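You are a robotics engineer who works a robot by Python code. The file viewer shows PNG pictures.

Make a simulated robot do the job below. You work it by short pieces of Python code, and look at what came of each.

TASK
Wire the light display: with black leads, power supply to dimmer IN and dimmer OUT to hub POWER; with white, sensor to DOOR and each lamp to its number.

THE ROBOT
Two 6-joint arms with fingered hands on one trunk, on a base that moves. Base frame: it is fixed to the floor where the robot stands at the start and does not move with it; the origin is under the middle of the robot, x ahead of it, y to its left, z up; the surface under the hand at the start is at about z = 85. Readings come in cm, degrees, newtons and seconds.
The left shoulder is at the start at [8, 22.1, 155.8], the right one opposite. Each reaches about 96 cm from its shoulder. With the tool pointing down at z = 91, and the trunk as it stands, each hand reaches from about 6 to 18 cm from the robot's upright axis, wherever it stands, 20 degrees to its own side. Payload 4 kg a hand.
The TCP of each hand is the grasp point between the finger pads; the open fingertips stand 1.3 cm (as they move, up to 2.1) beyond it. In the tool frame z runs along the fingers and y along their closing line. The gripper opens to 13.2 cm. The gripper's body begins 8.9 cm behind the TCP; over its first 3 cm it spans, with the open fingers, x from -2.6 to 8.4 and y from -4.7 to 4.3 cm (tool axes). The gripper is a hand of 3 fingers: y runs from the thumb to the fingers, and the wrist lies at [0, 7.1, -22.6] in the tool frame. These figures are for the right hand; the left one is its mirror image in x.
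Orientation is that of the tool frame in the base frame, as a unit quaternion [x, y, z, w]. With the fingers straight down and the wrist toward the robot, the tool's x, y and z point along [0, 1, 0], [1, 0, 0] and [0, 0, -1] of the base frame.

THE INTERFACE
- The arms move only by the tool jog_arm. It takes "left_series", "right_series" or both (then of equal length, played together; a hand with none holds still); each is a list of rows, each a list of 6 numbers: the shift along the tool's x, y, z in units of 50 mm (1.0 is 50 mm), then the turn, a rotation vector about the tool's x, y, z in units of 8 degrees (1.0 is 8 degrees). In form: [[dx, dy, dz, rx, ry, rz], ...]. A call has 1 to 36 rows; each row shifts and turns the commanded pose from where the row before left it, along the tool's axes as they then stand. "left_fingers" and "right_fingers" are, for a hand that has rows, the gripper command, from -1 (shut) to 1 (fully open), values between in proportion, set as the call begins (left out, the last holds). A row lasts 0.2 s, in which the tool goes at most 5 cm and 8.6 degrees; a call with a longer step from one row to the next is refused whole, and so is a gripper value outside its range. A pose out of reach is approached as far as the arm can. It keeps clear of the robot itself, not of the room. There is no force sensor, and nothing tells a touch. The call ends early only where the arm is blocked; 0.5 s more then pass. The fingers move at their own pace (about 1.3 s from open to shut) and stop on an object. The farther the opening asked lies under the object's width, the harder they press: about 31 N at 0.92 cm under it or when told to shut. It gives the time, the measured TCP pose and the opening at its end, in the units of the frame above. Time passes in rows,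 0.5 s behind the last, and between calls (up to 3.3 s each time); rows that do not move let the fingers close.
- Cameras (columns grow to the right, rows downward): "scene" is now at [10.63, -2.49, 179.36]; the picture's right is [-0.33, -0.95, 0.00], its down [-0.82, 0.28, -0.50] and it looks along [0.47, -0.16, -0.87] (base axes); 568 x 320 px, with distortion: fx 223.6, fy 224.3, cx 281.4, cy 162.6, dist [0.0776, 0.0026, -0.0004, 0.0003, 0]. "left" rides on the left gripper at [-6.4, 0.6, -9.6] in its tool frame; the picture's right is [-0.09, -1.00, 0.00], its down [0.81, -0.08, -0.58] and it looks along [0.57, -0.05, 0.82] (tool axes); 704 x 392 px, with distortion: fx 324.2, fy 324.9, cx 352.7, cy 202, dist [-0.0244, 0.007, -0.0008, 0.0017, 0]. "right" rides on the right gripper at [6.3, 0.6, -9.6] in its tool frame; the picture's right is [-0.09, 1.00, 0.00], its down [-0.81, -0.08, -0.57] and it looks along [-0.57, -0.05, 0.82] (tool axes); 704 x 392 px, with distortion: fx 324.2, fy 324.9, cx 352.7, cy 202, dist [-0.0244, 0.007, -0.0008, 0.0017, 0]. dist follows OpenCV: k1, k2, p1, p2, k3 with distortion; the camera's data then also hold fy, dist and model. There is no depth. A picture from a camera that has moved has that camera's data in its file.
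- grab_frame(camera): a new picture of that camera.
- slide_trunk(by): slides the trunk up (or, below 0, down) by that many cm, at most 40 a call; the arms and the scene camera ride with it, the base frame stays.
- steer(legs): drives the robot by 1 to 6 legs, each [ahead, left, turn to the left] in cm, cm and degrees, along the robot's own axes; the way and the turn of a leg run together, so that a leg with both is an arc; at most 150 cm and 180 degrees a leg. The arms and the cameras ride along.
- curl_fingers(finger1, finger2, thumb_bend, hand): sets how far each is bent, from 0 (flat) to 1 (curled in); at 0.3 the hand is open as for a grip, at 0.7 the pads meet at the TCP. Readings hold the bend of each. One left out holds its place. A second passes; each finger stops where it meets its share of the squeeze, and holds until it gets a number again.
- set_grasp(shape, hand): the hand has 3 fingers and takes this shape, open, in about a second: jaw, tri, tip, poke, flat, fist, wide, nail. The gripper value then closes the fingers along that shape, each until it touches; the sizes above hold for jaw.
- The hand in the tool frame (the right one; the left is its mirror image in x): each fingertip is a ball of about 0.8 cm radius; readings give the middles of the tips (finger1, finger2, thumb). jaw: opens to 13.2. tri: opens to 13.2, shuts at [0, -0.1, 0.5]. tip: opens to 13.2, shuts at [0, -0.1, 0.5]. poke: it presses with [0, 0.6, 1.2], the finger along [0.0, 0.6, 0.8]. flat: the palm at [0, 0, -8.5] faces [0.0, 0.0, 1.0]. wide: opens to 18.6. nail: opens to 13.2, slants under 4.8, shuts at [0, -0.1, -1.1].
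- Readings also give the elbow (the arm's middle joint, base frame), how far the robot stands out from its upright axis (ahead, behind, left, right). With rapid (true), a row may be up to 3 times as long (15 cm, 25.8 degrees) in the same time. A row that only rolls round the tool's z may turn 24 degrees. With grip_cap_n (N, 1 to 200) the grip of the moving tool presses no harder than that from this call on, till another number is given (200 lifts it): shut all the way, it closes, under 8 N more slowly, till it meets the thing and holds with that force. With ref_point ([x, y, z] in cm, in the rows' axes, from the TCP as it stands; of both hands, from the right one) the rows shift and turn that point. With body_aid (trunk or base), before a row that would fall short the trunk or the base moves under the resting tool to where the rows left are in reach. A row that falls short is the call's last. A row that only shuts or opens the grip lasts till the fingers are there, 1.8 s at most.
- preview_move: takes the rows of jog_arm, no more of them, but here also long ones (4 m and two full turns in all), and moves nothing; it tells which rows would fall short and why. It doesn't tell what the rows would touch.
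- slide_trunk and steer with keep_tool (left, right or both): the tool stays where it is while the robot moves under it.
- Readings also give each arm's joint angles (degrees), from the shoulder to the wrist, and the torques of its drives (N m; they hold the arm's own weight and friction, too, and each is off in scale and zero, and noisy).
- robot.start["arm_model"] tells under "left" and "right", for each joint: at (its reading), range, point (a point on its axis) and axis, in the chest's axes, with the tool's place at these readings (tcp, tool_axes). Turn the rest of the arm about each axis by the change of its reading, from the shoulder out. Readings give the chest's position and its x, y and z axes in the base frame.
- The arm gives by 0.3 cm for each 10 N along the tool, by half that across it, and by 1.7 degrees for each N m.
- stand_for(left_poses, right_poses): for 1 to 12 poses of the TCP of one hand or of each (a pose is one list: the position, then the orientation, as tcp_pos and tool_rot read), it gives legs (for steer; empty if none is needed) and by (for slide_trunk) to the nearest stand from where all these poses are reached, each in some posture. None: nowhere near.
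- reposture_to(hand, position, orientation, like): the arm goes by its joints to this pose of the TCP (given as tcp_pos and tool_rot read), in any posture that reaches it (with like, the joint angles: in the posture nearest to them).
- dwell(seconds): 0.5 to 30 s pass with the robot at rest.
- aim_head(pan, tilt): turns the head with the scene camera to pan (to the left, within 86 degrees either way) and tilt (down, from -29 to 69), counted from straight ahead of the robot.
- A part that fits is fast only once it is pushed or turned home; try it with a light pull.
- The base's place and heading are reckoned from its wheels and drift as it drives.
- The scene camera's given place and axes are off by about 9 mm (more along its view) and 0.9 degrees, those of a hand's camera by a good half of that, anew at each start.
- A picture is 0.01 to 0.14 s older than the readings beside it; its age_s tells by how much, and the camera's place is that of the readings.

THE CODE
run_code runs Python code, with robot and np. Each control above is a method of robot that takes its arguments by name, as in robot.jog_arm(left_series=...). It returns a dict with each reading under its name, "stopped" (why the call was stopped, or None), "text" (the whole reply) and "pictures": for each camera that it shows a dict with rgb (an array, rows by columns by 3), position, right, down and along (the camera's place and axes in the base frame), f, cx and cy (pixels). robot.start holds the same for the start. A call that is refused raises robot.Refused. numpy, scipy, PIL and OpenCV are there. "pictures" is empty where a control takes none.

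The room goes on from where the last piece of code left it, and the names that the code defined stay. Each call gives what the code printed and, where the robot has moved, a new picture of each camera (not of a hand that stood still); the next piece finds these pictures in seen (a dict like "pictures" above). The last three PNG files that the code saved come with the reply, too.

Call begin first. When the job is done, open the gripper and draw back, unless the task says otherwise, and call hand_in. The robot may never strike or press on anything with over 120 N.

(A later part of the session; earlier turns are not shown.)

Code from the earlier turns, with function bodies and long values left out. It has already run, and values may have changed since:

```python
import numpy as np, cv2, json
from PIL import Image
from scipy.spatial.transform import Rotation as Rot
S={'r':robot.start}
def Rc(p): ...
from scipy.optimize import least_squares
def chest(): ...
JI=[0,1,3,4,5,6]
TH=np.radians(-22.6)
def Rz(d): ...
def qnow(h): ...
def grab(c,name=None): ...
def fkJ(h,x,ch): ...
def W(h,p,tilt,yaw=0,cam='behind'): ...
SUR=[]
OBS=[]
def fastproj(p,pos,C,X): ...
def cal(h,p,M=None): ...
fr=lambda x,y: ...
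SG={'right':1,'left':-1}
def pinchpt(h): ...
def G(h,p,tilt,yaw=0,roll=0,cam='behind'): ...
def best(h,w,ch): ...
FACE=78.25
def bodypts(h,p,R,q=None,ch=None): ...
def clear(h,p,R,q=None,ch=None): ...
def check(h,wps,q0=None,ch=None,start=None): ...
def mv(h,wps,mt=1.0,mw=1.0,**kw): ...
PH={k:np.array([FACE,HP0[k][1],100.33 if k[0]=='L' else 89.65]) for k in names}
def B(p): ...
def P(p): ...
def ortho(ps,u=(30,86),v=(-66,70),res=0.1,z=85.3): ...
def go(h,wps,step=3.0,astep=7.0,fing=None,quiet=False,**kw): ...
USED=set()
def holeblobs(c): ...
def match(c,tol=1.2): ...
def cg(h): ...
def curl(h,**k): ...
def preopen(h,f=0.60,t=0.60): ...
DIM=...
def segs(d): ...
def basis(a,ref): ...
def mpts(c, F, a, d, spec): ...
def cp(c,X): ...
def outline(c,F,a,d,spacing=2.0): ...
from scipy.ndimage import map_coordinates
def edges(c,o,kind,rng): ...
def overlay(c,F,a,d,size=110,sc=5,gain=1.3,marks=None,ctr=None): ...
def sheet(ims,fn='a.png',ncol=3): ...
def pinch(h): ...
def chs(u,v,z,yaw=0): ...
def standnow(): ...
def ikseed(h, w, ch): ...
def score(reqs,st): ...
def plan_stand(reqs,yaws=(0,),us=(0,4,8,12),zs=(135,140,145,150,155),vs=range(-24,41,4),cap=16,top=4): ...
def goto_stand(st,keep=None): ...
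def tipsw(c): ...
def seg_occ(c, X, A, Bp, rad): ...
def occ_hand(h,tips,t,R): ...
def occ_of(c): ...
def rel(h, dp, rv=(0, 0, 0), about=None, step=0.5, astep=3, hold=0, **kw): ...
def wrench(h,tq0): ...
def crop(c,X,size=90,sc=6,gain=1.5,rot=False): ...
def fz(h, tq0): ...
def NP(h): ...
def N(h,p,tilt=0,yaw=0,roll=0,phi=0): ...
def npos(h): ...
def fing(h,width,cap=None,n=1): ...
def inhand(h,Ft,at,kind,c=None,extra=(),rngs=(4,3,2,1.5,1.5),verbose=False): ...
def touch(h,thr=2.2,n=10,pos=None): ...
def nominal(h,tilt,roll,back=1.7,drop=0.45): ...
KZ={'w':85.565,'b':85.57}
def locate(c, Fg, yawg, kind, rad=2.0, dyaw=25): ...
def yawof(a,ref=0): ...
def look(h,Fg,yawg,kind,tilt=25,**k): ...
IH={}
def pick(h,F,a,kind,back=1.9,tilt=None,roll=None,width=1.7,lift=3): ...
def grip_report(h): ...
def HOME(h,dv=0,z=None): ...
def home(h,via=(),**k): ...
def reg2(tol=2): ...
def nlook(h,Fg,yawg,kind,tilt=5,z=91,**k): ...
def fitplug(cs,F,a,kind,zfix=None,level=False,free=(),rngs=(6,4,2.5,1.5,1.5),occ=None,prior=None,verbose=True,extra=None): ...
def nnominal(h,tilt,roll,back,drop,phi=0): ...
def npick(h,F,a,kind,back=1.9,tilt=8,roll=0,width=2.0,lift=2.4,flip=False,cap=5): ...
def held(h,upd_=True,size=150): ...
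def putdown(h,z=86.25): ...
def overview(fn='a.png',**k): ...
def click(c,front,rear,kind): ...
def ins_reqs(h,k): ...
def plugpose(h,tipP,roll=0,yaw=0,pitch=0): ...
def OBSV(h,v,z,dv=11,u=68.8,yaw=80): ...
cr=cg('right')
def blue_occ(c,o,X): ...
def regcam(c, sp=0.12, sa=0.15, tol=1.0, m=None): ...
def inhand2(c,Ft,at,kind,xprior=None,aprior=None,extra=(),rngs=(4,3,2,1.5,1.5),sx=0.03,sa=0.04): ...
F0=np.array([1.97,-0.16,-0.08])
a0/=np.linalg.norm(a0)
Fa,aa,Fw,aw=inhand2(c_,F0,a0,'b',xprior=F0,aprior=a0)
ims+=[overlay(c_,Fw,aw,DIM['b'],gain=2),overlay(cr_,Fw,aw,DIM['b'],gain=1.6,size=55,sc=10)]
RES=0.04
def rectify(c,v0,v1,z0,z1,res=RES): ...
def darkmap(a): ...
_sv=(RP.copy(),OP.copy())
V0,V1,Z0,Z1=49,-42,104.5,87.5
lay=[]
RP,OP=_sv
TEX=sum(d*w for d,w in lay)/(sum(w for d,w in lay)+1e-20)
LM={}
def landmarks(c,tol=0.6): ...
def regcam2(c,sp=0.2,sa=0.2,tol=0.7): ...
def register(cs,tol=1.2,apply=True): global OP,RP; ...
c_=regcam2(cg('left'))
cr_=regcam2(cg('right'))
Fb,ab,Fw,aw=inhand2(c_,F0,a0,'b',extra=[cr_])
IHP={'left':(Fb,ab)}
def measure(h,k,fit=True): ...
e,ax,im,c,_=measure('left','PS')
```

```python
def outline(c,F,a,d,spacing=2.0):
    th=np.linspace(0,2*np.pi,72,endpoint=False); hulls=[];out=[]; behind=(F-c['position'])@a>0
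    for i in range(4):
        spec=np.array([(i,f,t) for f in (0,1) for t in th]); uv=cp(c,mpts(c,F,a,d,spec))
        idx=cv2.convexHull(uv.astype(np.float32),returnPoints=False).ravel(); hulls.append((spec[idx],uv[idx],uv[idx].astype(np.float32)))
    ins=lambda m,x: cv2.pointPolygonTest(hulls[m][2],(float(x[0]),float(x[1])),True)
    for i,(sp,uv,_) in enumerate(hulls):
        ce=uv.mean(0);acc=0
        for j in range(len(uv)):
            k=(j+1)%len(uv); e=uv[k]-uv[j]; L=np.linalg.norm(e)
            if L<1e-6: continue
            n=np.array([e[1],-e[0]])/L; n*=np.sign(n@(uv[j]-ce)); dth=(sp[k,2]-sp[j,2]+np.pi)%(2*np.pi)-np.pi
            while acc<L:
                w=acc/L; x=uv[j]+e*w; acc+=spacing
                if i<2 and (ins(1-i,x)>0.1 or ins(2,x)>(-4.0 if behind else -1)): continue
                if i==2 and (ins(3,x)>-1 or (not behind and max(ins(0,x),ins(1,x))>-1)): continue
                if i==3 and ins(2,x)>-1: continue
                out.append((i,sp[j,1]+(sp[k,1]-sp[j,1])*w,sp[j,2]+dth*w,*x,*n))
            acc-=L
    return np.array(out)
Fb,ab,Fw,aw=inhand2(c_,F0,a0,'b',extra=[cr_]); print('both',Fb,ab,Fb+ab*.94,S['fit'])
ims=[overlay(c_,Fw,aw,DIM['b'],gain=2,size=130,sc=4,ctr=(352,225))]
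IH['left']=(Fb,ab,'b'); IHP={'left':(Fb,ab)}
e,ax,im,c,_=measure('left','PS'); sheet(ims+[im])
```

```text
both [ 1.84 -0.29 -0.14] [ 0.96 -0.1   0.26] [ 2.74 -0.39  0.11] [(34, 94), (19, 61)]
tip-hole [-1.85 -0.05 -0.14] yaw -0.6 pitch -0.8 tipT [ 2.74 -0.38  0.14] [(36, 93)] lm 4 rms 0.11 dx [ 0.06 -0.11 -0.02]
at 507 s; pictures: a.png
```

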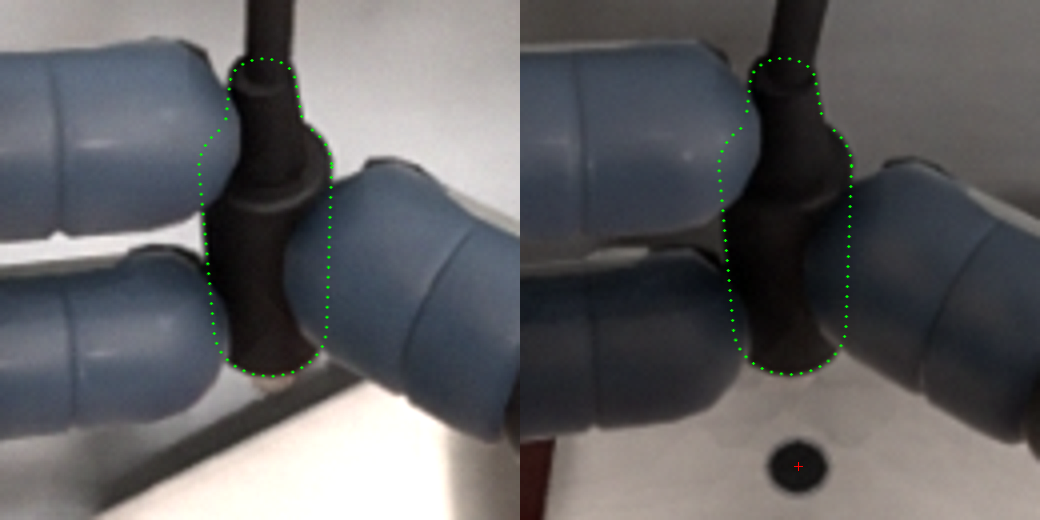

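```python
def tipT(h): 
    Ft,at,kind=IH[h]; return Ft+at*DIM[kind]['pl']
ims=[]
for tgt in (-0.9,-0.45,-0.45):
    rel('left',(tgt-e[0],-e[1],-e[2]),about=tipT('left'),step=0.4)
    e,ax,im,c,_=measure('left','PS'); ims.append(im)
sheet(ims)
```

```text
tip-hole [-1.03  0.01  0.08] yaw -0.2 pitch 0.2 tipT [ 2.75 -0.38  0.1 ] [(36, 95)] lm 4 rms 0.16 dx [ 0.02 -0.16  0.09]
tip-hole [-0.41 -0.1  -0.08] yaw -0.5 pitch -0.1 tipT [ 2.75 -0.38  0.11] [(35, 94)] lm 3 rms 0.04 dx [ 0.07 -0.13 -0.02]
tip-hole [-0.39  0.02 -0.03] yaw -0.4 pitch -0.2 tipT [ 2.74 -0.38  0.12] [(36, 94)] lm 3 rms 0.03 dx [ 0.08 -0.07  0.07]
at 509 s; pictures: scene, left, a.png
```

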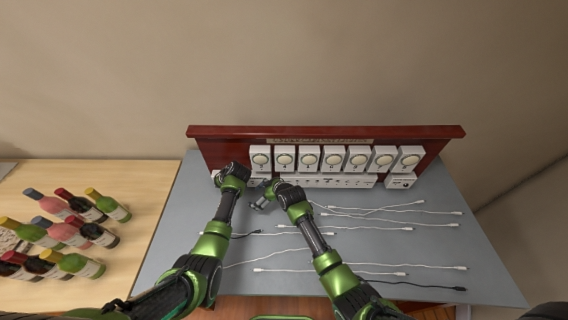

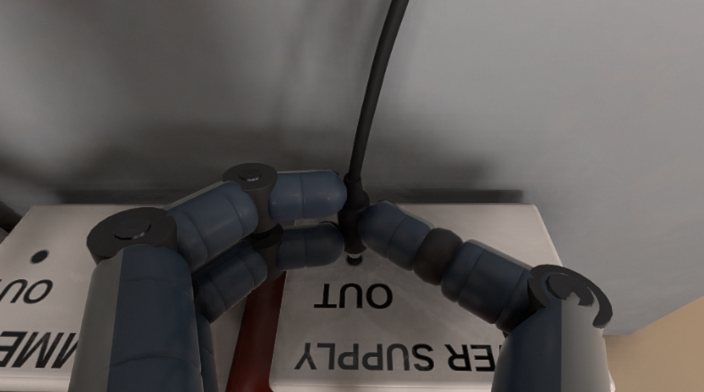

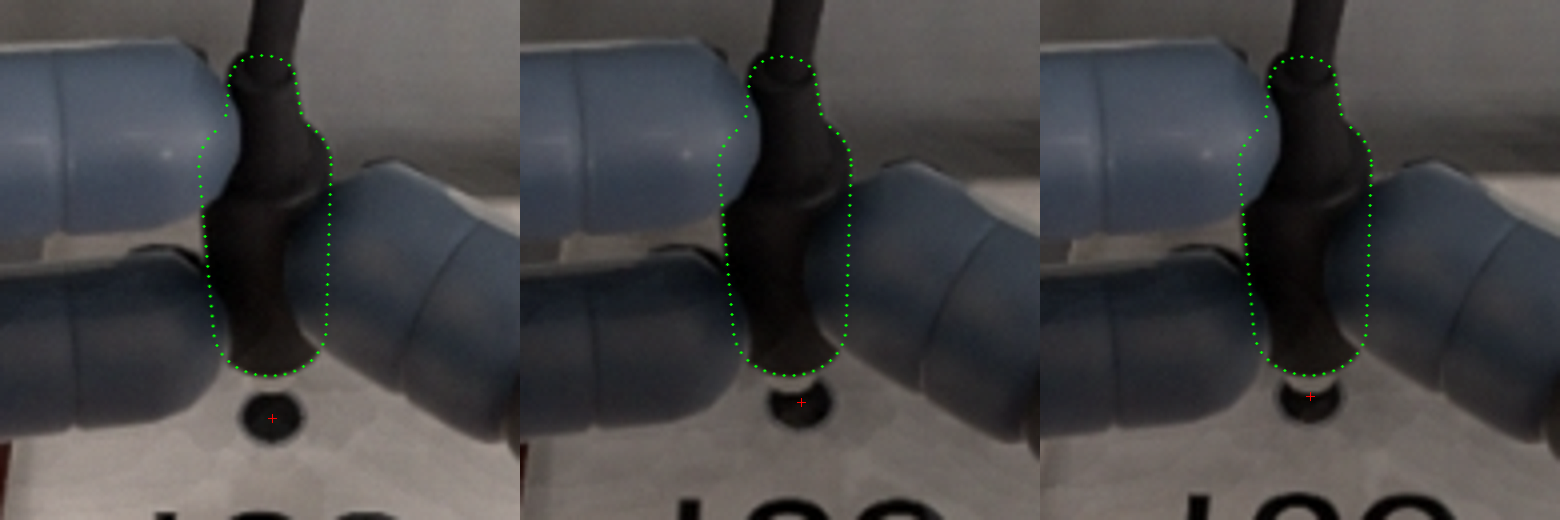

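```python
def force(h,tq0):
    J=fkJ(h,qnow(h)[JI],chest())[2][:3]/100; dt=wrench(h,tq0); w=np.array([1,1,1,2,2,2.])
    return -np.linalg.lstsq(J.T*w[:,None],dt*w,rcond=None)[0]@RP
fing('left',0,cap=12)
ims=[]; tq0=None
for k in range(4):
    rel('left',(0.28,-e[1]*0.5*(k==0),-e[2]*0.5*(k==0)),about=tipT('left'),step=0.3)
    if tq0 is None: tq0=np.array(S['r']['left_joint torques'])
    e,ax,im,c,_=measure('left','PS'); ims.append(im); f_=force('left',tq0); print('   force',f_)
    if f_[0]<-10: break
sheet(ims,ncol=4)
```

```text
tip-hole [-0.18 -0.01  0.01] yaw -0.0 pitch 0.4 tipT [ 2.75 -0.38  0.09] [(33, 95)] lm 3 rms 0.05 dx [ 0.1  -0.08  0.01]
   force [0. 0. 0.]
tip-hole [ 0.    0.01 -0.05] yaw -0.5 pitch -0.5 tipT [ 2.73 -0.36  0.16] [(35, 95)] lm 3 rms 0.04 dx [ 0.03 -0.07  0.01]
   force [-0.47 -0.07 -0.64]
tip-hole [ 0.16  0.01 -0.06] yaw -0.5 pitch -0.3 tipT [ 2.74 -0.36  0.15] [(33, 94)] lm 3 rms 0.05 dx [ 0.04 -0.08  0.03]
   force [-2.39 -0.26 -1.12]
tip-hole [ 0.35  0.   -0.05] yaw -0.8 pitch 1.7 tipT [ 2.75 -0.34  0.09] [(39, 99)] lm 2 rms 0.03 dx [ 0.06  0.01 -0.04]
   force [-5.73 -0.58 -0.12]
at 512 s; pictures: scene, left
```

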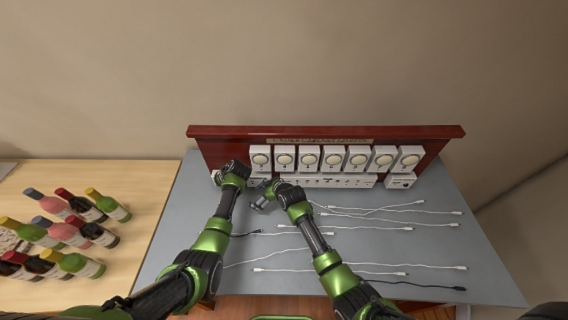

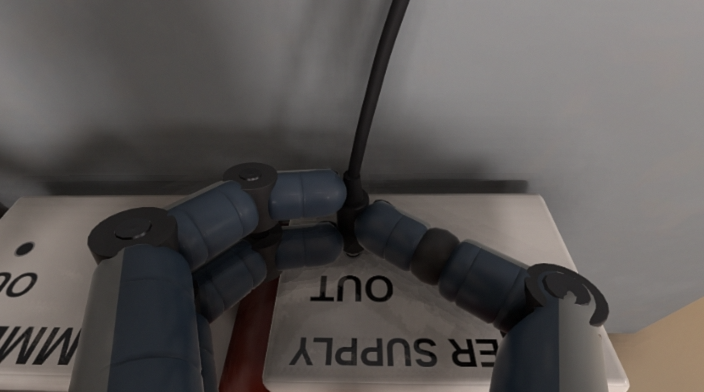

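```python
sheet(ims,'b.png',ncol=4); cr=regcam2(cg('right')); print(S['r']['left_fingertips'])
sheet([crop(c,B(PH['PS']),size=70,sc=10,gain=2),crop(cr,B(PH['PS']),size=70,sc=10,gain=1.5,rot=True)],'c.png')
```

```text
[[-1.2, 1.08, -1.0], [1.19, 1.05, -0.92], [0.01, -0.91, -1.25]]
at 512 s; pictures: c.png
```

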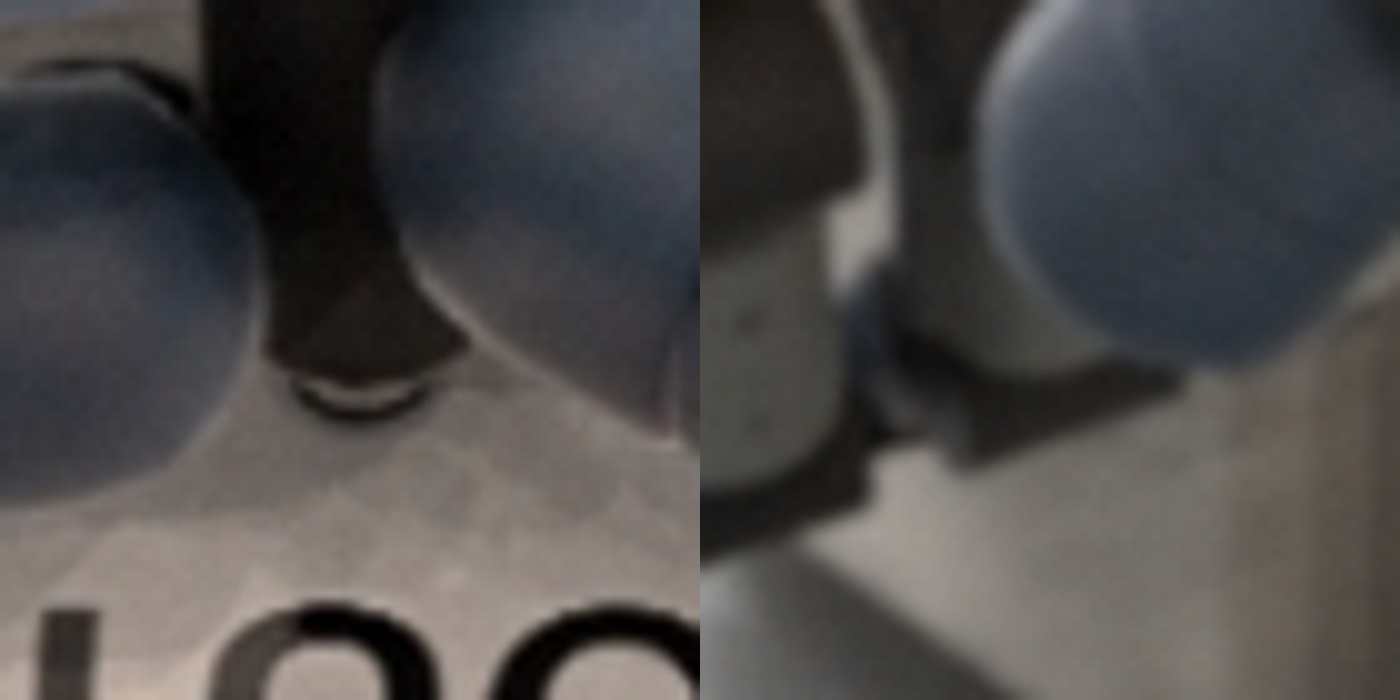

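```python
ims=[]
for k in range(4):
    rel('left',(0.25,0,0),about=tipT('left'),step=0.3)
    e,ax,im,c,_=measure('left','PS'); ims.append(im); f_=force('left',tq0); print('   force',f_,S['r']['left_fingertips'])
    if f_[0]<-13 or e[0]>0.97: break
sheet(ims,ncol=2)
```

```text
tip-hole [ 0.52  0.01 -0.14] yaw -0.9 pitch 0.5 tipT [ 2.73 -0.34  0.16] [(41, 102)] lm 2 rms 0.05 dx [0.07 0.   0.08]
   force [-8.29  1.23 -1.01] [[-1.18, 1.2, -1.16], [1.19, 1.05, -0.92], [0.01, -0.91, -1.25]]
tip-hole [ 0.54 -0.   -0.1 ] yaw -0.9 pitch 1.8 tipT [ 2.74 -0.34  0.12] [(35, 96)] lm 2 rms 0.06 dx [ 0.07 -0.    0.08]
   force [-9.97 -0.37 -0.2 ] [[-1.18, 1.2, -1.16], [1.19, 1.05, -0.92], [0.01, -0.91, -1.25]]
tip-hole [ 1.01  0.01 -0.09] yaw -0.9 pitch 1.0 tipT [ 2.73 -0.34  0.18] [(37, 102)] lm 2 rms 0.05 dx [ 0.05 -0.08 -0.  ]
   force [-6.17  1.08 -1.52] [[-1.18, 1.2, -1.16], [1.19, 1.05, -0.92], [0.01, -0.91, -1.25]]
at 513 s; pictures: scene, left, a.png
```

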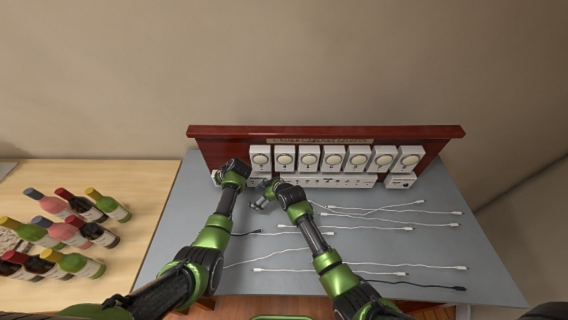

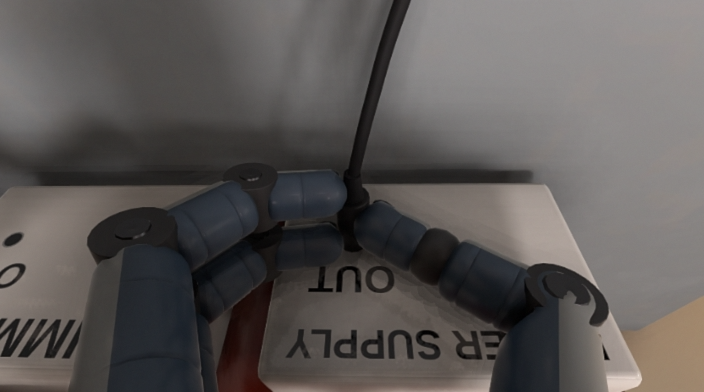

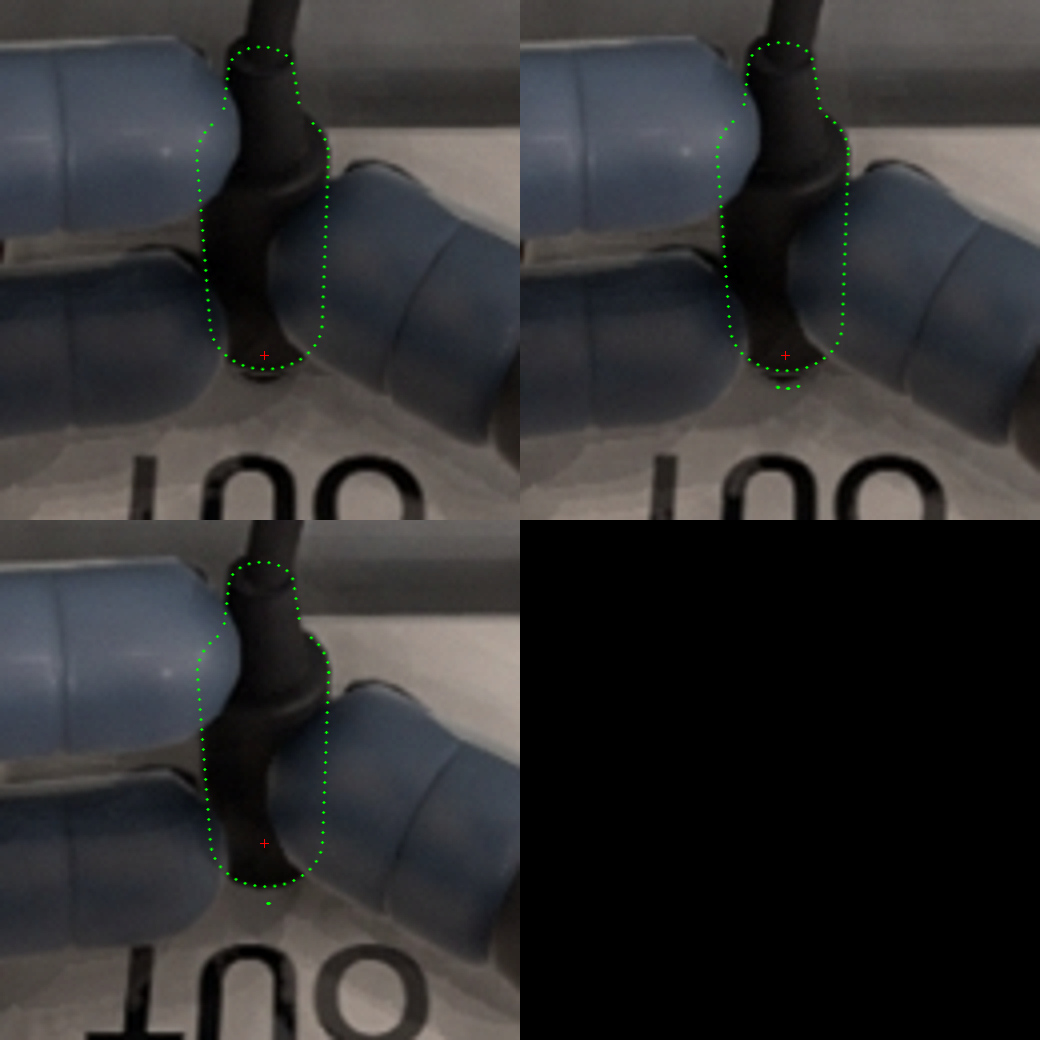

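```python
for du in (0.2,-0.35,-0.25,-0.15):
    rel('left',(du,0,0),about=tipT('left'),step=0.3)
    e,ax,im,c,_=measure('left','PS'); f_=force('left',tq0); print('   force',f_)
    if f_[0]>3.5: break
rel('left',(0.2,0,0)); fing('left',2.2); rel('left',(-0.8,0,2.5),step=0.7); USED.add('PS')
rel('left',(-5,0,3),step=1.5)
cr=regcam2(cg('right')); cl=regcam2(cg('left'))
Fh=B(PH['PS']); ah=RP[:,0]
sheet([overlay(cr,Fh,ah,DIM['b'],size=70,sc=10,gain=1.6),overlay(cl,Fh,ah,DIM['b'],size=100,sc=7,gain=1.6)])
```

```text
tip-hole [ 1.04  0.01 -0.09] yaw -0.3 pitch 1.2 tipT [ 2.73 -0.36  0.17] [(36, 101)] lm 2 rms 0.05 dx [ 0.06 -0.07 -0.01]
   force [-12.35   0.51   1.33]
tip-hole [ 1.03  0.   -0.09] yaw -0.5 pitch 0.8 tipT [ 2.72 -0.36  0.19] [(35, 97)] lm 2 rms 0.04 dx [ 0.07 -0.07 -0.  ]
   force [-4.91  1.89  0.05]
tip-hole [ 0.99  0.   -0.07] yaw -1.1 pitch 0.3 tipT [ 2.71 -0.35  0.24] [(34, 94)] lm 2 rms 0.04 dx [ 0.06 -0.05  0.08]
   force [-0.44  0.95 -1.54]
tip-hole [ 0.97  0.01 -0.06] yaw -1.1 pitch -0.0 tipT [ 2.71 -0.36  0.25] [(34, 94)] lm 2 rms 0.04 dx [ 0.05 -0.05  0.07]
   force [1.07 0.19 0.2 ]
at 520 s; pictures: scene, left, a.png
```

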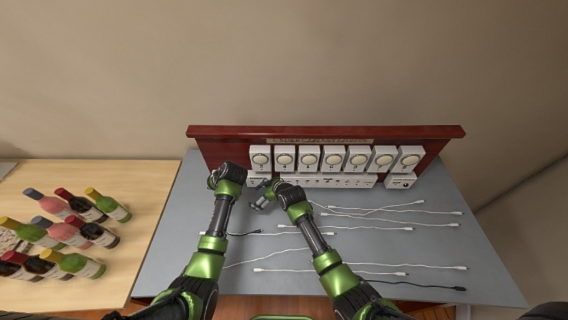

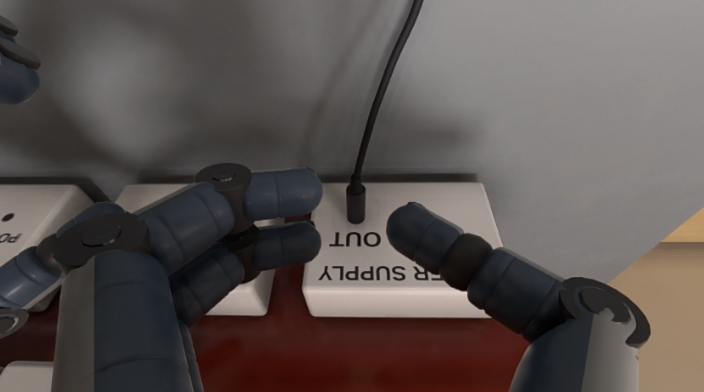

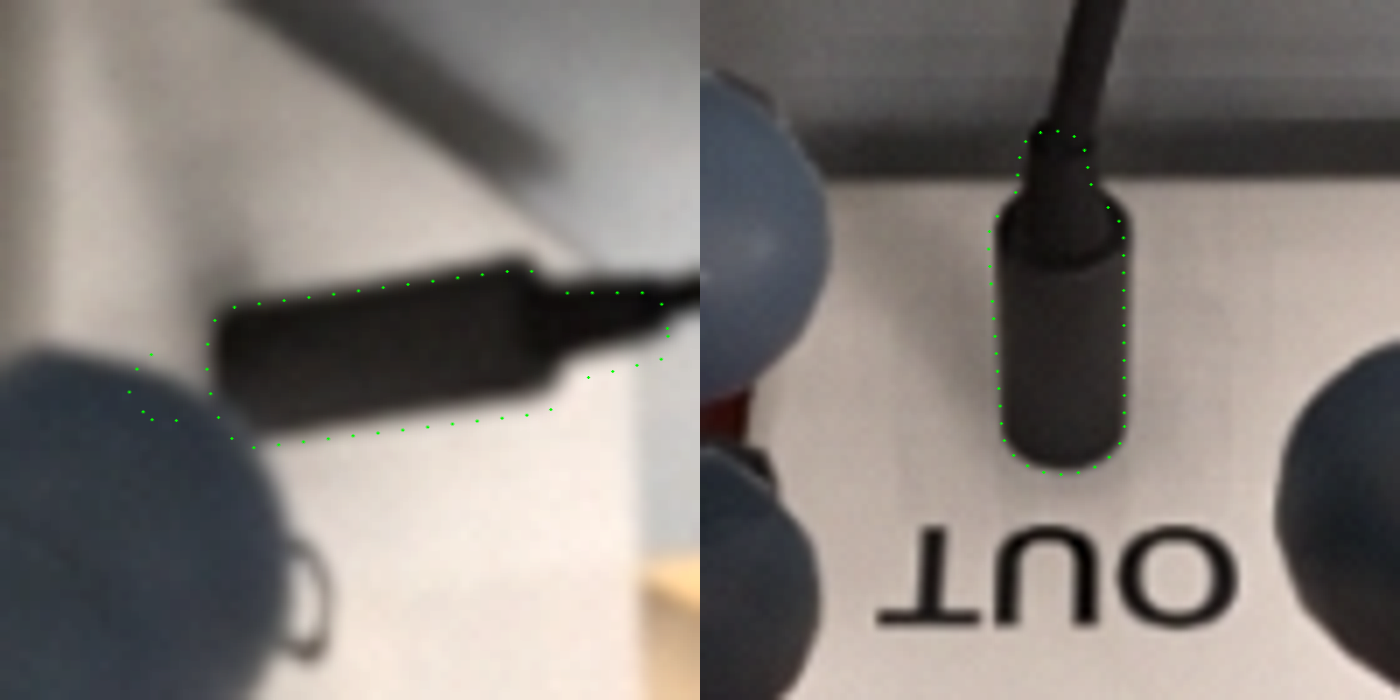

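```python
home('right',via=[W('right',(62,18,100),45,65)])
F,a,c=nlook('left',(59,26),-90,'b',dyaw=40,rad=2.5); sheet([overlay(c,F,a,DIM['b'],size=200,sc=3,gain=2)])
```

```text
fit inliers [(65, 101)] bias [0.01] 
located [58.01 25.52 85.57] yaw -77.8 score 0.25
at 528 s; pictures: scene, right, left, a.png
```

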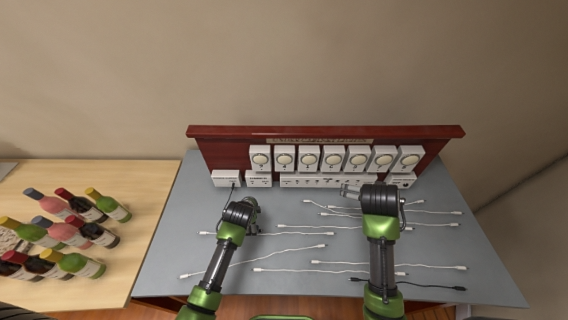

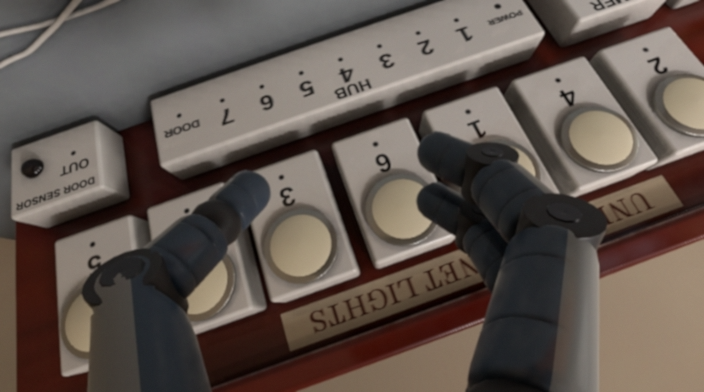

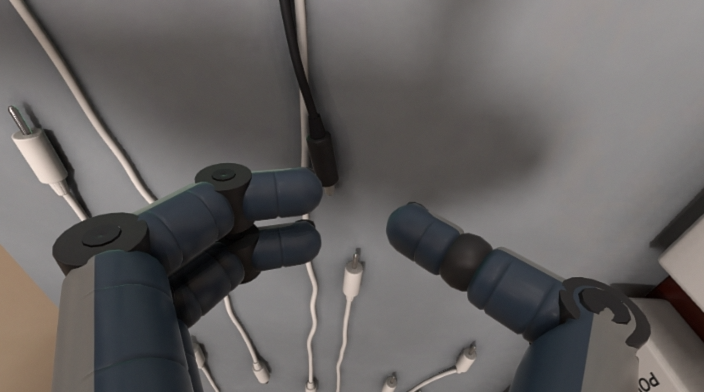

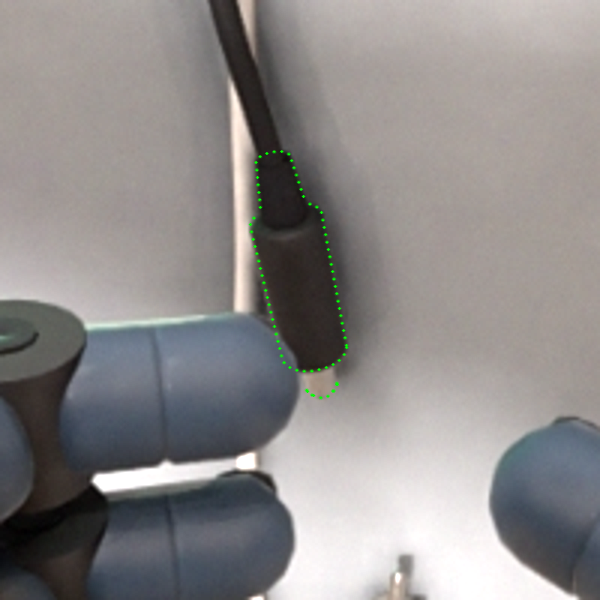

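```python
def inhand(h,Ft,at,kind,c=None,extra=(),rngs=(4,3,2,1.5,1.5),verbose=False):
    c=c or cg(h); F2,a2,F,a=inhand2(c,Ft,at,kind,xprior=Ft,aprior=at,extra=extra,rngs=rngs,sx=0.04,sa=0.06)
    if verbose: print('fit',S['fit'])
    return F2,a2,c,F,a
def npick(h,F,a,kind,back=2.0,tilt=12,roll=0,width=2.0,lift=2.4,cap=5,hover=None,grip=8):
    yaw=yawof(a,60*SG[h]); g=P(F-a*back)
    mv(h,[N(h,(g[0],g[1],88.3),tilt,yaw,roll)],mt=0,fing=-1+width/6.6,quiet=True)
    c=cg(h); F2,a2,_=fitplug([c],F,a,kind,level=True,zfix=KZ[kind],occ=blue_occ,rngs=(6,4,3,2,1.5),verbose=False)
    if S['fit'][0][0]>40 and np.linalg.norm(F2-F)<1.0: F=F+(F2-F)*(0.6 if np.linalg.norm(F2-F)<0.3 else 1); a=a2; g=P(F-a*back)
    else: print('near fit poor',S['fit'],(F2-F)@RP)
    e=g-P(c['t']+c['R']@NP(h)); rel(h,(e[0],e[1],86.55+0.021*tilt-npos(h)[2]+(hover or 0)),step=0.7)
    c=cg(h); e=g-P(c['t']+c['R']@NP(h))
    if np.hypot(e[0],e[1])>0.12: rel(h,(e[0]*0.7,e[1]*0.7,0))
    tq0=touch(h,pos=npos)
    fing(h,0,cap=cap); c=cg(h)
    F3,a3,_=fitplug([c],F,a,kind,level=True,zfix=KZ[kind],occ=blue_occ,rngs=(5,3,2,1.5),verbose=False)
    print('closed',S['r'][h+'_fingertips'],P(c['t']+c['R']@NP(h)),'fz %.1f'%fz(h,tq0),'moved',c['R'].T@(F3-F),S['fit'])
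    Ft0,at0=c['R'].T@(F3-c['t']),c['R'].T@a3; S['closed']=c
    rel(h,(0,0,lift),step=0.8); fing(h,0,cap=grip)
    Ft,at,c,Fw,aw=inhand(h,Ft0,at0,kind,verbose=True,rngs=(5,3,2,1.5)); IH[h]=(Ft,at,kind); IHP[h]=(Ft,at); print('on table',Ft0,at0,'lifted',Ft,at,S['r'][h+'_fingertips'])
    return overlay(c,Fw,aw,DIM[kind],size=150,sc=3.7,gain=2 if kind=='b' else 1.2,ctr=(352,205))
sheet([npick('left',F,a,'b',back=1.5,tilt=2,roll=6,width=1.8,lift=3,hover=0.2)])
```

```text
touch 7 [57.58 27.07 86.07] 2.3
closed [[-1.28, 1.02, -0.99], [1.2, 1.2, -1.21], [0.03, -1.44, -1.18]] [57.5  26.87 85.95] fz 2.5 moved [ 0.12  0.09 -0.  ] [(67, 134)]
fit [(70, 130)]
on table [ 1.49 -0.15 -0.66] [0.99 0.11 0.03] lifted [ 1.52 -0.09 -0.6 ] [1.   0.08 0.06] [[-1.21, 1.14, -0.98], [1.14, 1.25, -1.08], [-0.01, -1.34, -1.23]]
at 537 s; pictures: scene, left, a.png
```

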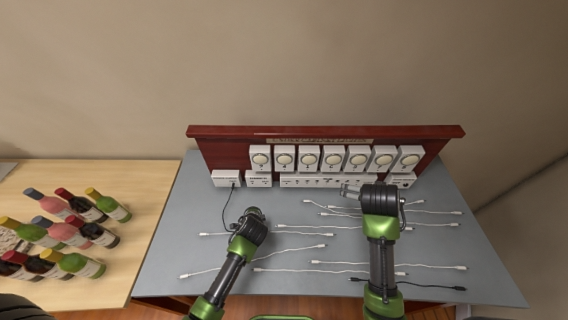

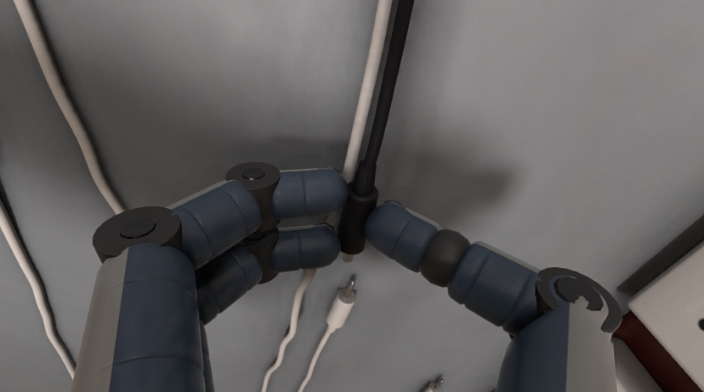

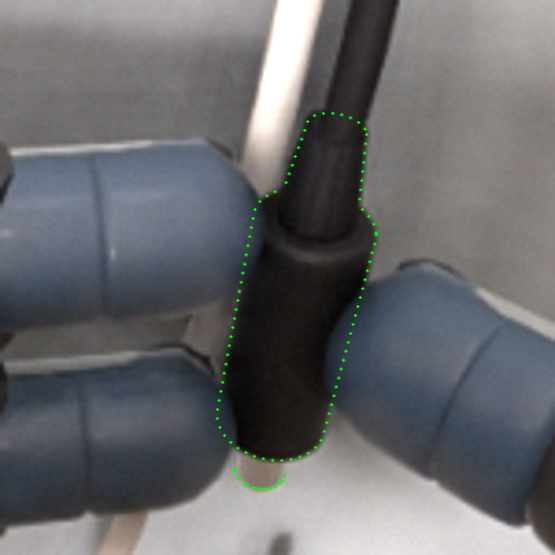

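```python
q=npos('left'); mv('left',[N('left',(q[0]-0.5,q[1],86.5),0,-82,0)],mt=0,step=0.7); touch('left',pos=npos)
fing('left',2.6); rel('left',(0,0,0.55)); c=cg('left'); ims=[crop(c,B(npos('left')),size=200,sc=3,gain=1.6)]
rel('left',(5.5,0.3,0),step=0.3); c=cg('left'); ims.append(crop(c,B(npos('left')),size=200,sc=3,gain=1.6)); print(npos('left'))
sheet(ims)
```

```text
left pinch at [57.15 27.35 85.03] err [ 0.18 -0.1   0.1 ] ang 0.5 q [-23, -7, 0, 97, -24, -56, -141]
touch 4 [57.01 26.79 86.04] 4.0
[62.53 27.28 86.35]
at 549 s; pictures: scene, left, a.png
```

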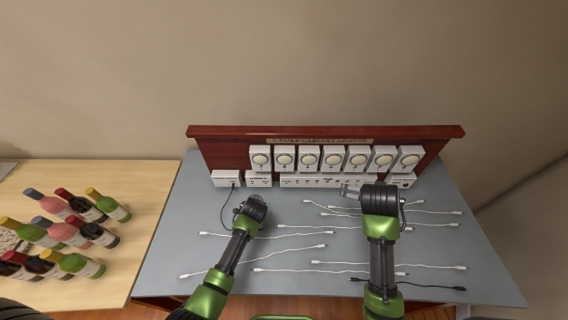

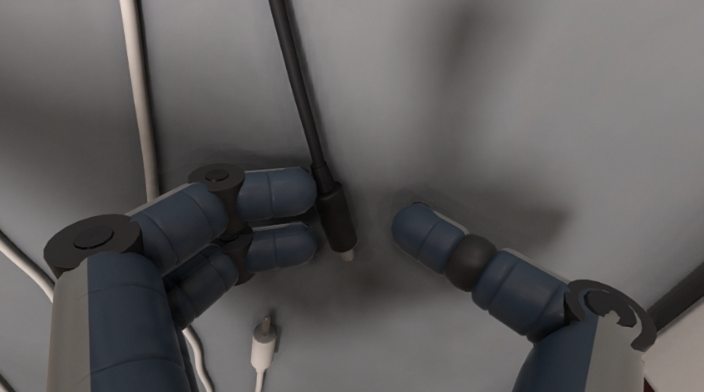

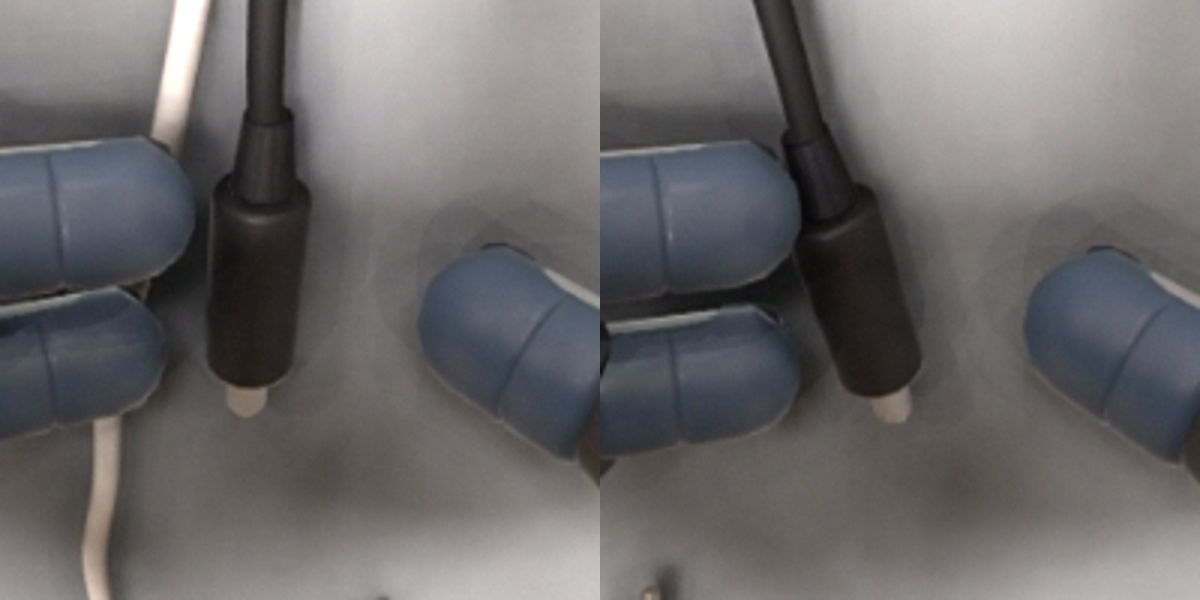

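```python
rel('left',(2,0.5,0),step=0.3); rel('left',(-0.5,0,0)); rel('left',(0,0,3.5),step=1.5); q=npos('left')
F,a,c=nlook('left',(q[0]+0.3,q[1]-1.6),-62,'b',dyaw=30,rad=2.5); ims=[overlay(c,F,a,DIM['b'],size=111,gain=2)]
if S['fit'][0][0]>60: ims.append(npick('left',F,a,'b',back=2.1,tilt=13,lift=3))
sheet(ims)
```

```text
fit inliers [(83, 98)] bias [-0.05] 
located [64.77 25.77 85.57] yaw -49.1 score 0.24
touch 3 [63.66 27.28 86.05] 3.4
closed [[-1.23, 1.04, -1.12], [1.18, 1.09, -0.95], [-0.05, -1.07, -1.09]] [63.56 27.39 86.15] fz 4.7 moved [ 0.02 -0.22  0.01] [(37, 102)]
fit [(47, 104)]
on table [ 1.89 -0.17 -0.09] [ 0.97 -0.05  0.22] lifted [ 1.89 -0.23 -0.15] [ 0.97 -0.08  0.23] [[-1.21, 1.11, -1.11], [1.18, 1.09, -0.95], [-0.02, -1.1, -1.14]]
at 561 s; pictures: scene, left, a.png
```

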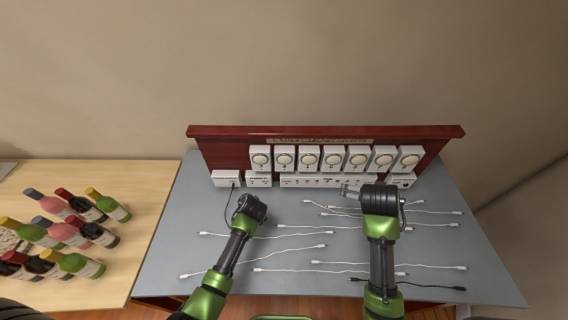

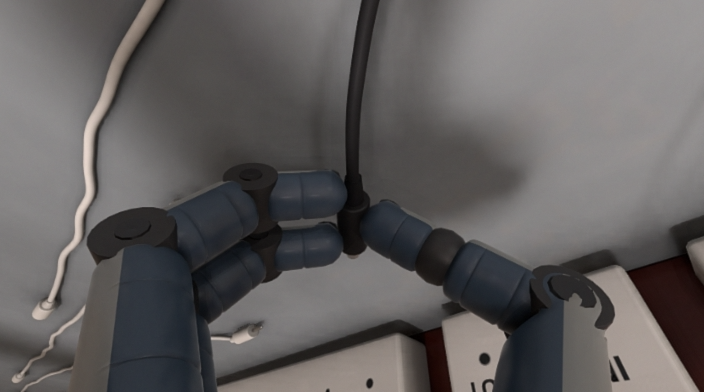

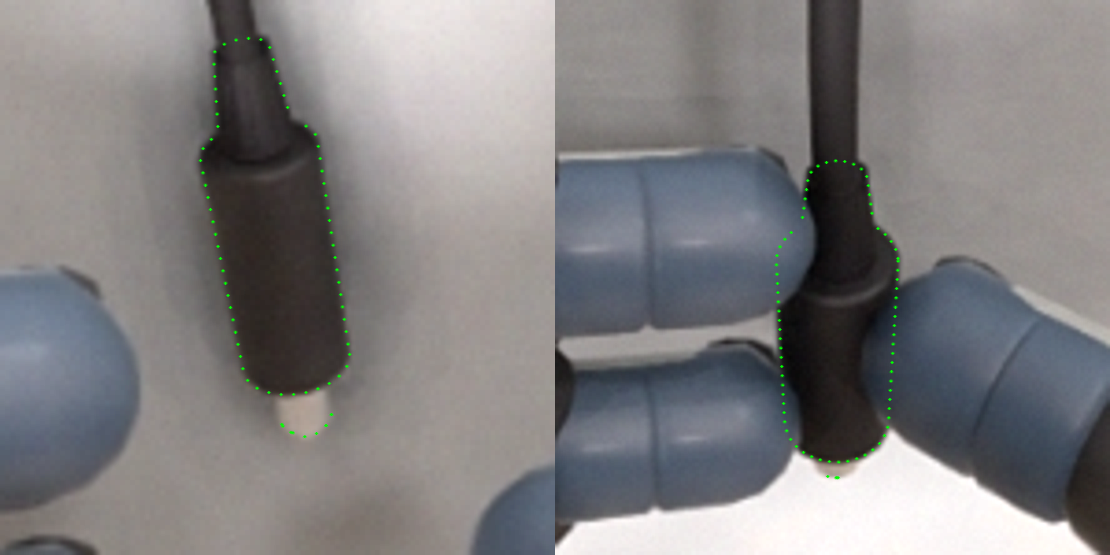

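```python
def align(h,k,pitch=0,roll=0,via=()):
    w=list(via)+[plugpose(h,PH[k]+[-5,0,1.0],roll,0,pitch),plugpose(h,PH[k]+[-2.2,0,0],roll,0,pitch)]
    mv(h,w,step=1.2,astep=4,mw=0.5,quiet=True); ims=[]
    e,ax,im,c,ih=measure(h,k); IH[h]=ih+(IH[h][2],); ims.append(im)
    if len(c['m'])<1: raise RuntimeError('no landmarks')
    for i,tgt in enumerate((-0.9,-0.45,-0.45,-0.45,-0.45)):
        ey=np.degrees(np.arctan2(ax[1],ax[0])); ep=np.degrees(np.arcsin(ax[2]))-pitch
        rv=(0,np.clip(ep,-4,4),np.clip(-ey,-4,4)) if i==0 and max(abs(ey),abs(ep))>1 else (0,0,0)
        gain=1 if i<2 else 0.8
        rel(h,((tgt-e[0])*gain,-e[1]*gain,-e[2]*gain),rv,about=tipT(h),step=0.4)
        e,ax,im,c,ih=measure(h,k); IH[h]=ih+(IH[h][2],)
        if i>=1 and max(abs(e[1]),abs(e[2]))<0.05: break
    ims.append(im); S['e']=e; return ims
def push(h,k,cap=12,fmax=15,cont=False):
    fing(h,0,cap=cap); pl=DIM[IH[h][2]]['pl']; e=S['e']; t0=tipT(h); ims=[]; ok=False
    if not cont: S['tq0']=None
    for i in range(16):
        g=0.6*(e[0]<-0.1)
        rel(h,(0.25,-e[1]*g,-e[2]*g),about=tipT(h),step=0.3)
        if S['tq0'] is None: S['tq0']=np.array(S['r'][h+'_joint torques'])
        e,ax,im,c,ih=measure(h,k,quiet=True); ims.append(im); f_=force(h,S['tq0']); slip=np.linalg.norm(ih[0]+ih[1]*pl-t0)
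        dep=e[0]+e[2]*1.15   # depth if the pin is in the hole
        print('e',e,'depth %.2f'%dep,'F',f_.round(1),'slip %.2f'%slip,S['fit'],'lm',len(c['m'])); S['e']=e; S['c']=c
        if dep>pl-0.17 and f_[0]<-10.5: ok=True; break
        if f_[0]<-fmax or slip>0.45 or (dep<0.2 and f_[0]<-6): break
    S['f']=f_; print('HOME' if ok else 'NOT HOME'); return ok,ims
def measure(h,k,fit=True,quiet=False):
    c=regcam2(cg(h)); Ft,at,kind=IH[h]
    if fit: Ft,at,Fw,aw=inhand2(c,Ft,at,kind,xprior=IHP[h][0],aprior=IHP[h][1],rngs=(3,2,1.5),sx=0.015)
    tip=P(c['t']+c['R']@(Ft+at*DIM[kind]['pl'])); ax=(c['R']@at)@RP; e=tip-PH[k]
    if not quiet: print('tip-hole',e,'yaw %.1f pitch %.1f'%(np.degrees(np.arctan2(ax[1],ax[0])),np.degrees(np.arcsin(ax[2]))),'tipT',Ft+at*DIM[kind]['pl'],S['fit'],'lm',len(c['m']),'rms %.2f'%c['rms'])
    im=overlay(c,c['t']+c['R']@Ft,c['R']@at,DIM[kind],size=120,sc=4,gain=1.7 if kind=='b' else 1.3,ctr=(352,225),marks=cp(c,B(PH[k])))
    return e,ax,im,c,(Ft,at)
def release(h,k):
    rel(h,(max(-0.55,S['f'][0]*0.04),0,0)); fing(h,2.0); rel(h,(-0.8,0,2.5),step=0.7); USED.add(k); rel(h,(-4,0,2),step=1.5)
    return seated(h,k)
def seated(h,k,kind=None):
    kind=kind or ('b' if k in('PS','DI','DO','HP') else 'w'); c=regcam2(cg(h)); Fh=B(PH[k]); ah=RP[:,0]
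    F,a,_=fitplug([c],Fh,ah,kind,occ=lambda c,o,X: blue_occ(c,o,X)|(o[:,0]<2),rngs=(4,3,2,1.5),verbose=False,prior=lambda F,a: np.r_[(P(F)-PH[k])[1:]*30,(a@RP)[1:]*10])
    print('seated',k,'front-face',P(F)-PH[k],'axis',a@RP,S['fit'],'lm',len(c['m']))
    return overlay(c,Fh,ah,DIM[kind],size=80,sc=6,gain=1.5)
ims=align('left','DI',pitch=2,via=[N('left',(66,28,92),13,-30)]); sheet(ims)
```

```text
tip-hole [-2.29  0.1  -0.12] yaw 0.1 pitch 1.7 tipT [ 2.8  -0.32  0.08] [(40, 100)] lm 3 rms 0.05
tip-hole [-1.04 -0.03  0.15] yaw 0.0 pitch 2.3 tipT [ 2.81 -0.31  0.06] [(47, 102)] lm 3 rms 0.21
tip-hole [-0.28 -0.01 -0.15] yaw -0.0 pitch 2.4 tipT [ 2.81 -0.31  0.06] [(46, 102)] lm 2 rms 0.03
tip-hole [-0.37  0.06 -0.08] yaw -0.0 pitch 2.3 tipT [ 2.81 -0.31  0.06] [(45, 102)] lm 2 rms 0.03
tip-hole [-0.49 -0.06  0.04] yaw -0.2 pitch 2.2 tipT [ 2.81 -0.3   0.06] [(45, 102)] lm 2 rms 0.02
tip-hole [-0.51 -0.08  0.04] yaw -0.3 pitch 2.2 tipT [ 2.81 -0.3   0.06] [(44, 102)] lm 2 rms 0.02
at 568 s; pictures: scene, left, a.png
```

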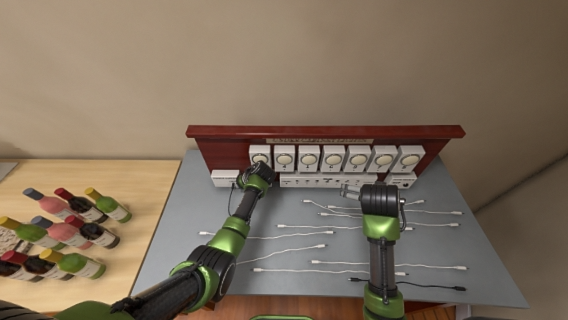

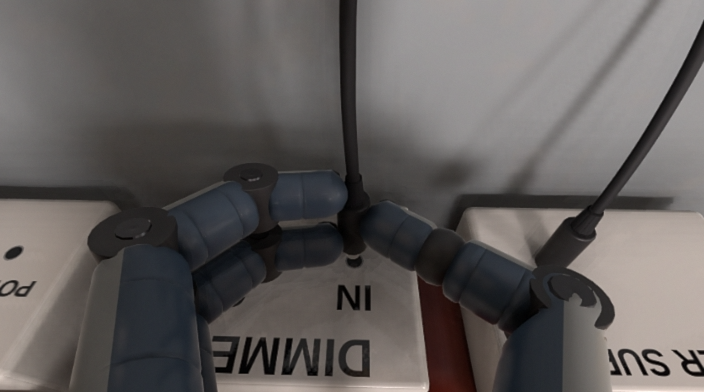

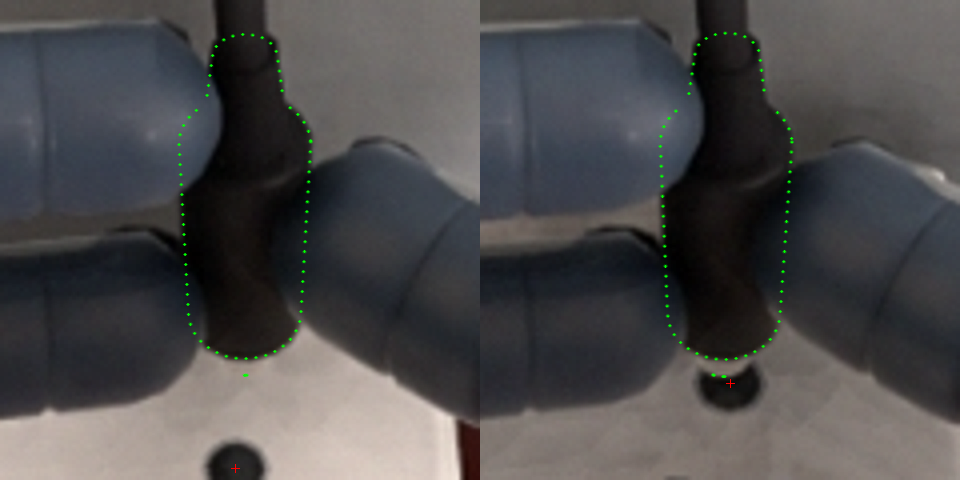

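```python
for k in ('ps1','ps2','ps3','d1','d2','d4','hp','hub','hd','s1','s2','s3'):
    x0,y0,x1,y1=LM[k]; n=int(round((x1-x0)/34))
    for i in range(n): LM[k+'_%d'%i]=(int(x0+(x1-x0)*i/n),y0,int(x0+(x1-x0)*(i+1)/n),y1)
    del LM[k]
ok,ims=push('left','DI')
if ok: ims.append(release('left','DI'))
sheet(ims[-4:],ncol=4)
```

```text
e [-0.24  0.03 -0.06] depth -0.31 F [0. 0. 0.] slip 0.03 [(44, 102)] lm 6
e [ 0.09 -0.01 -0.09] depth -0.02 F [-0.8 -0.  -0.4] slip 0.09 [(37, 95)] lm 7
e [ 0.22 -0.01 -0.09] depth 0.12 F [-1.7 -0.7 -1. ] slip 0.10 [(37, 94)] lm 7
e [ 0.35 -0.   -0.09] depth 0.25 F [-4.1 -0.9 -0.1] slip 0.09 [(39, 97)] lm 7
e [ 0.52 -0.   -0.12] depth 0.38 F [-6.  -1.2 -0.7] slip 0.13 [(37, 95)] lm 6
e [ 0.65 -0.01 -0.13] depth 0.50 F [-9.1 -0.8 -0. ] slip 0.12 [(37, 95)] lm 6
e [ 1.05 -0.01 -0.12] depth 0.91 F [-7.4 -0.1 -0.2] slip 0.11 [(38, 99)] lm 7
e [ 1.13 -0.01 -0.13] depth 0.98 F [-10.3  -0.7   0.1] slip 0.12 [(38, 97)] lm 7
e [ 1.15  0.   -0.14] depth 0.99 F [-14.7  -0.8  -0. ] slip 0.10 [(38, 102)] lm 7
HOME
seated DI front-face [-0.02  0.   -0.  ] axis [ 1.   -0.01 -0.02] [(54, 61)] lm 9
at 579 s; pictures: scene, left, a.png
```

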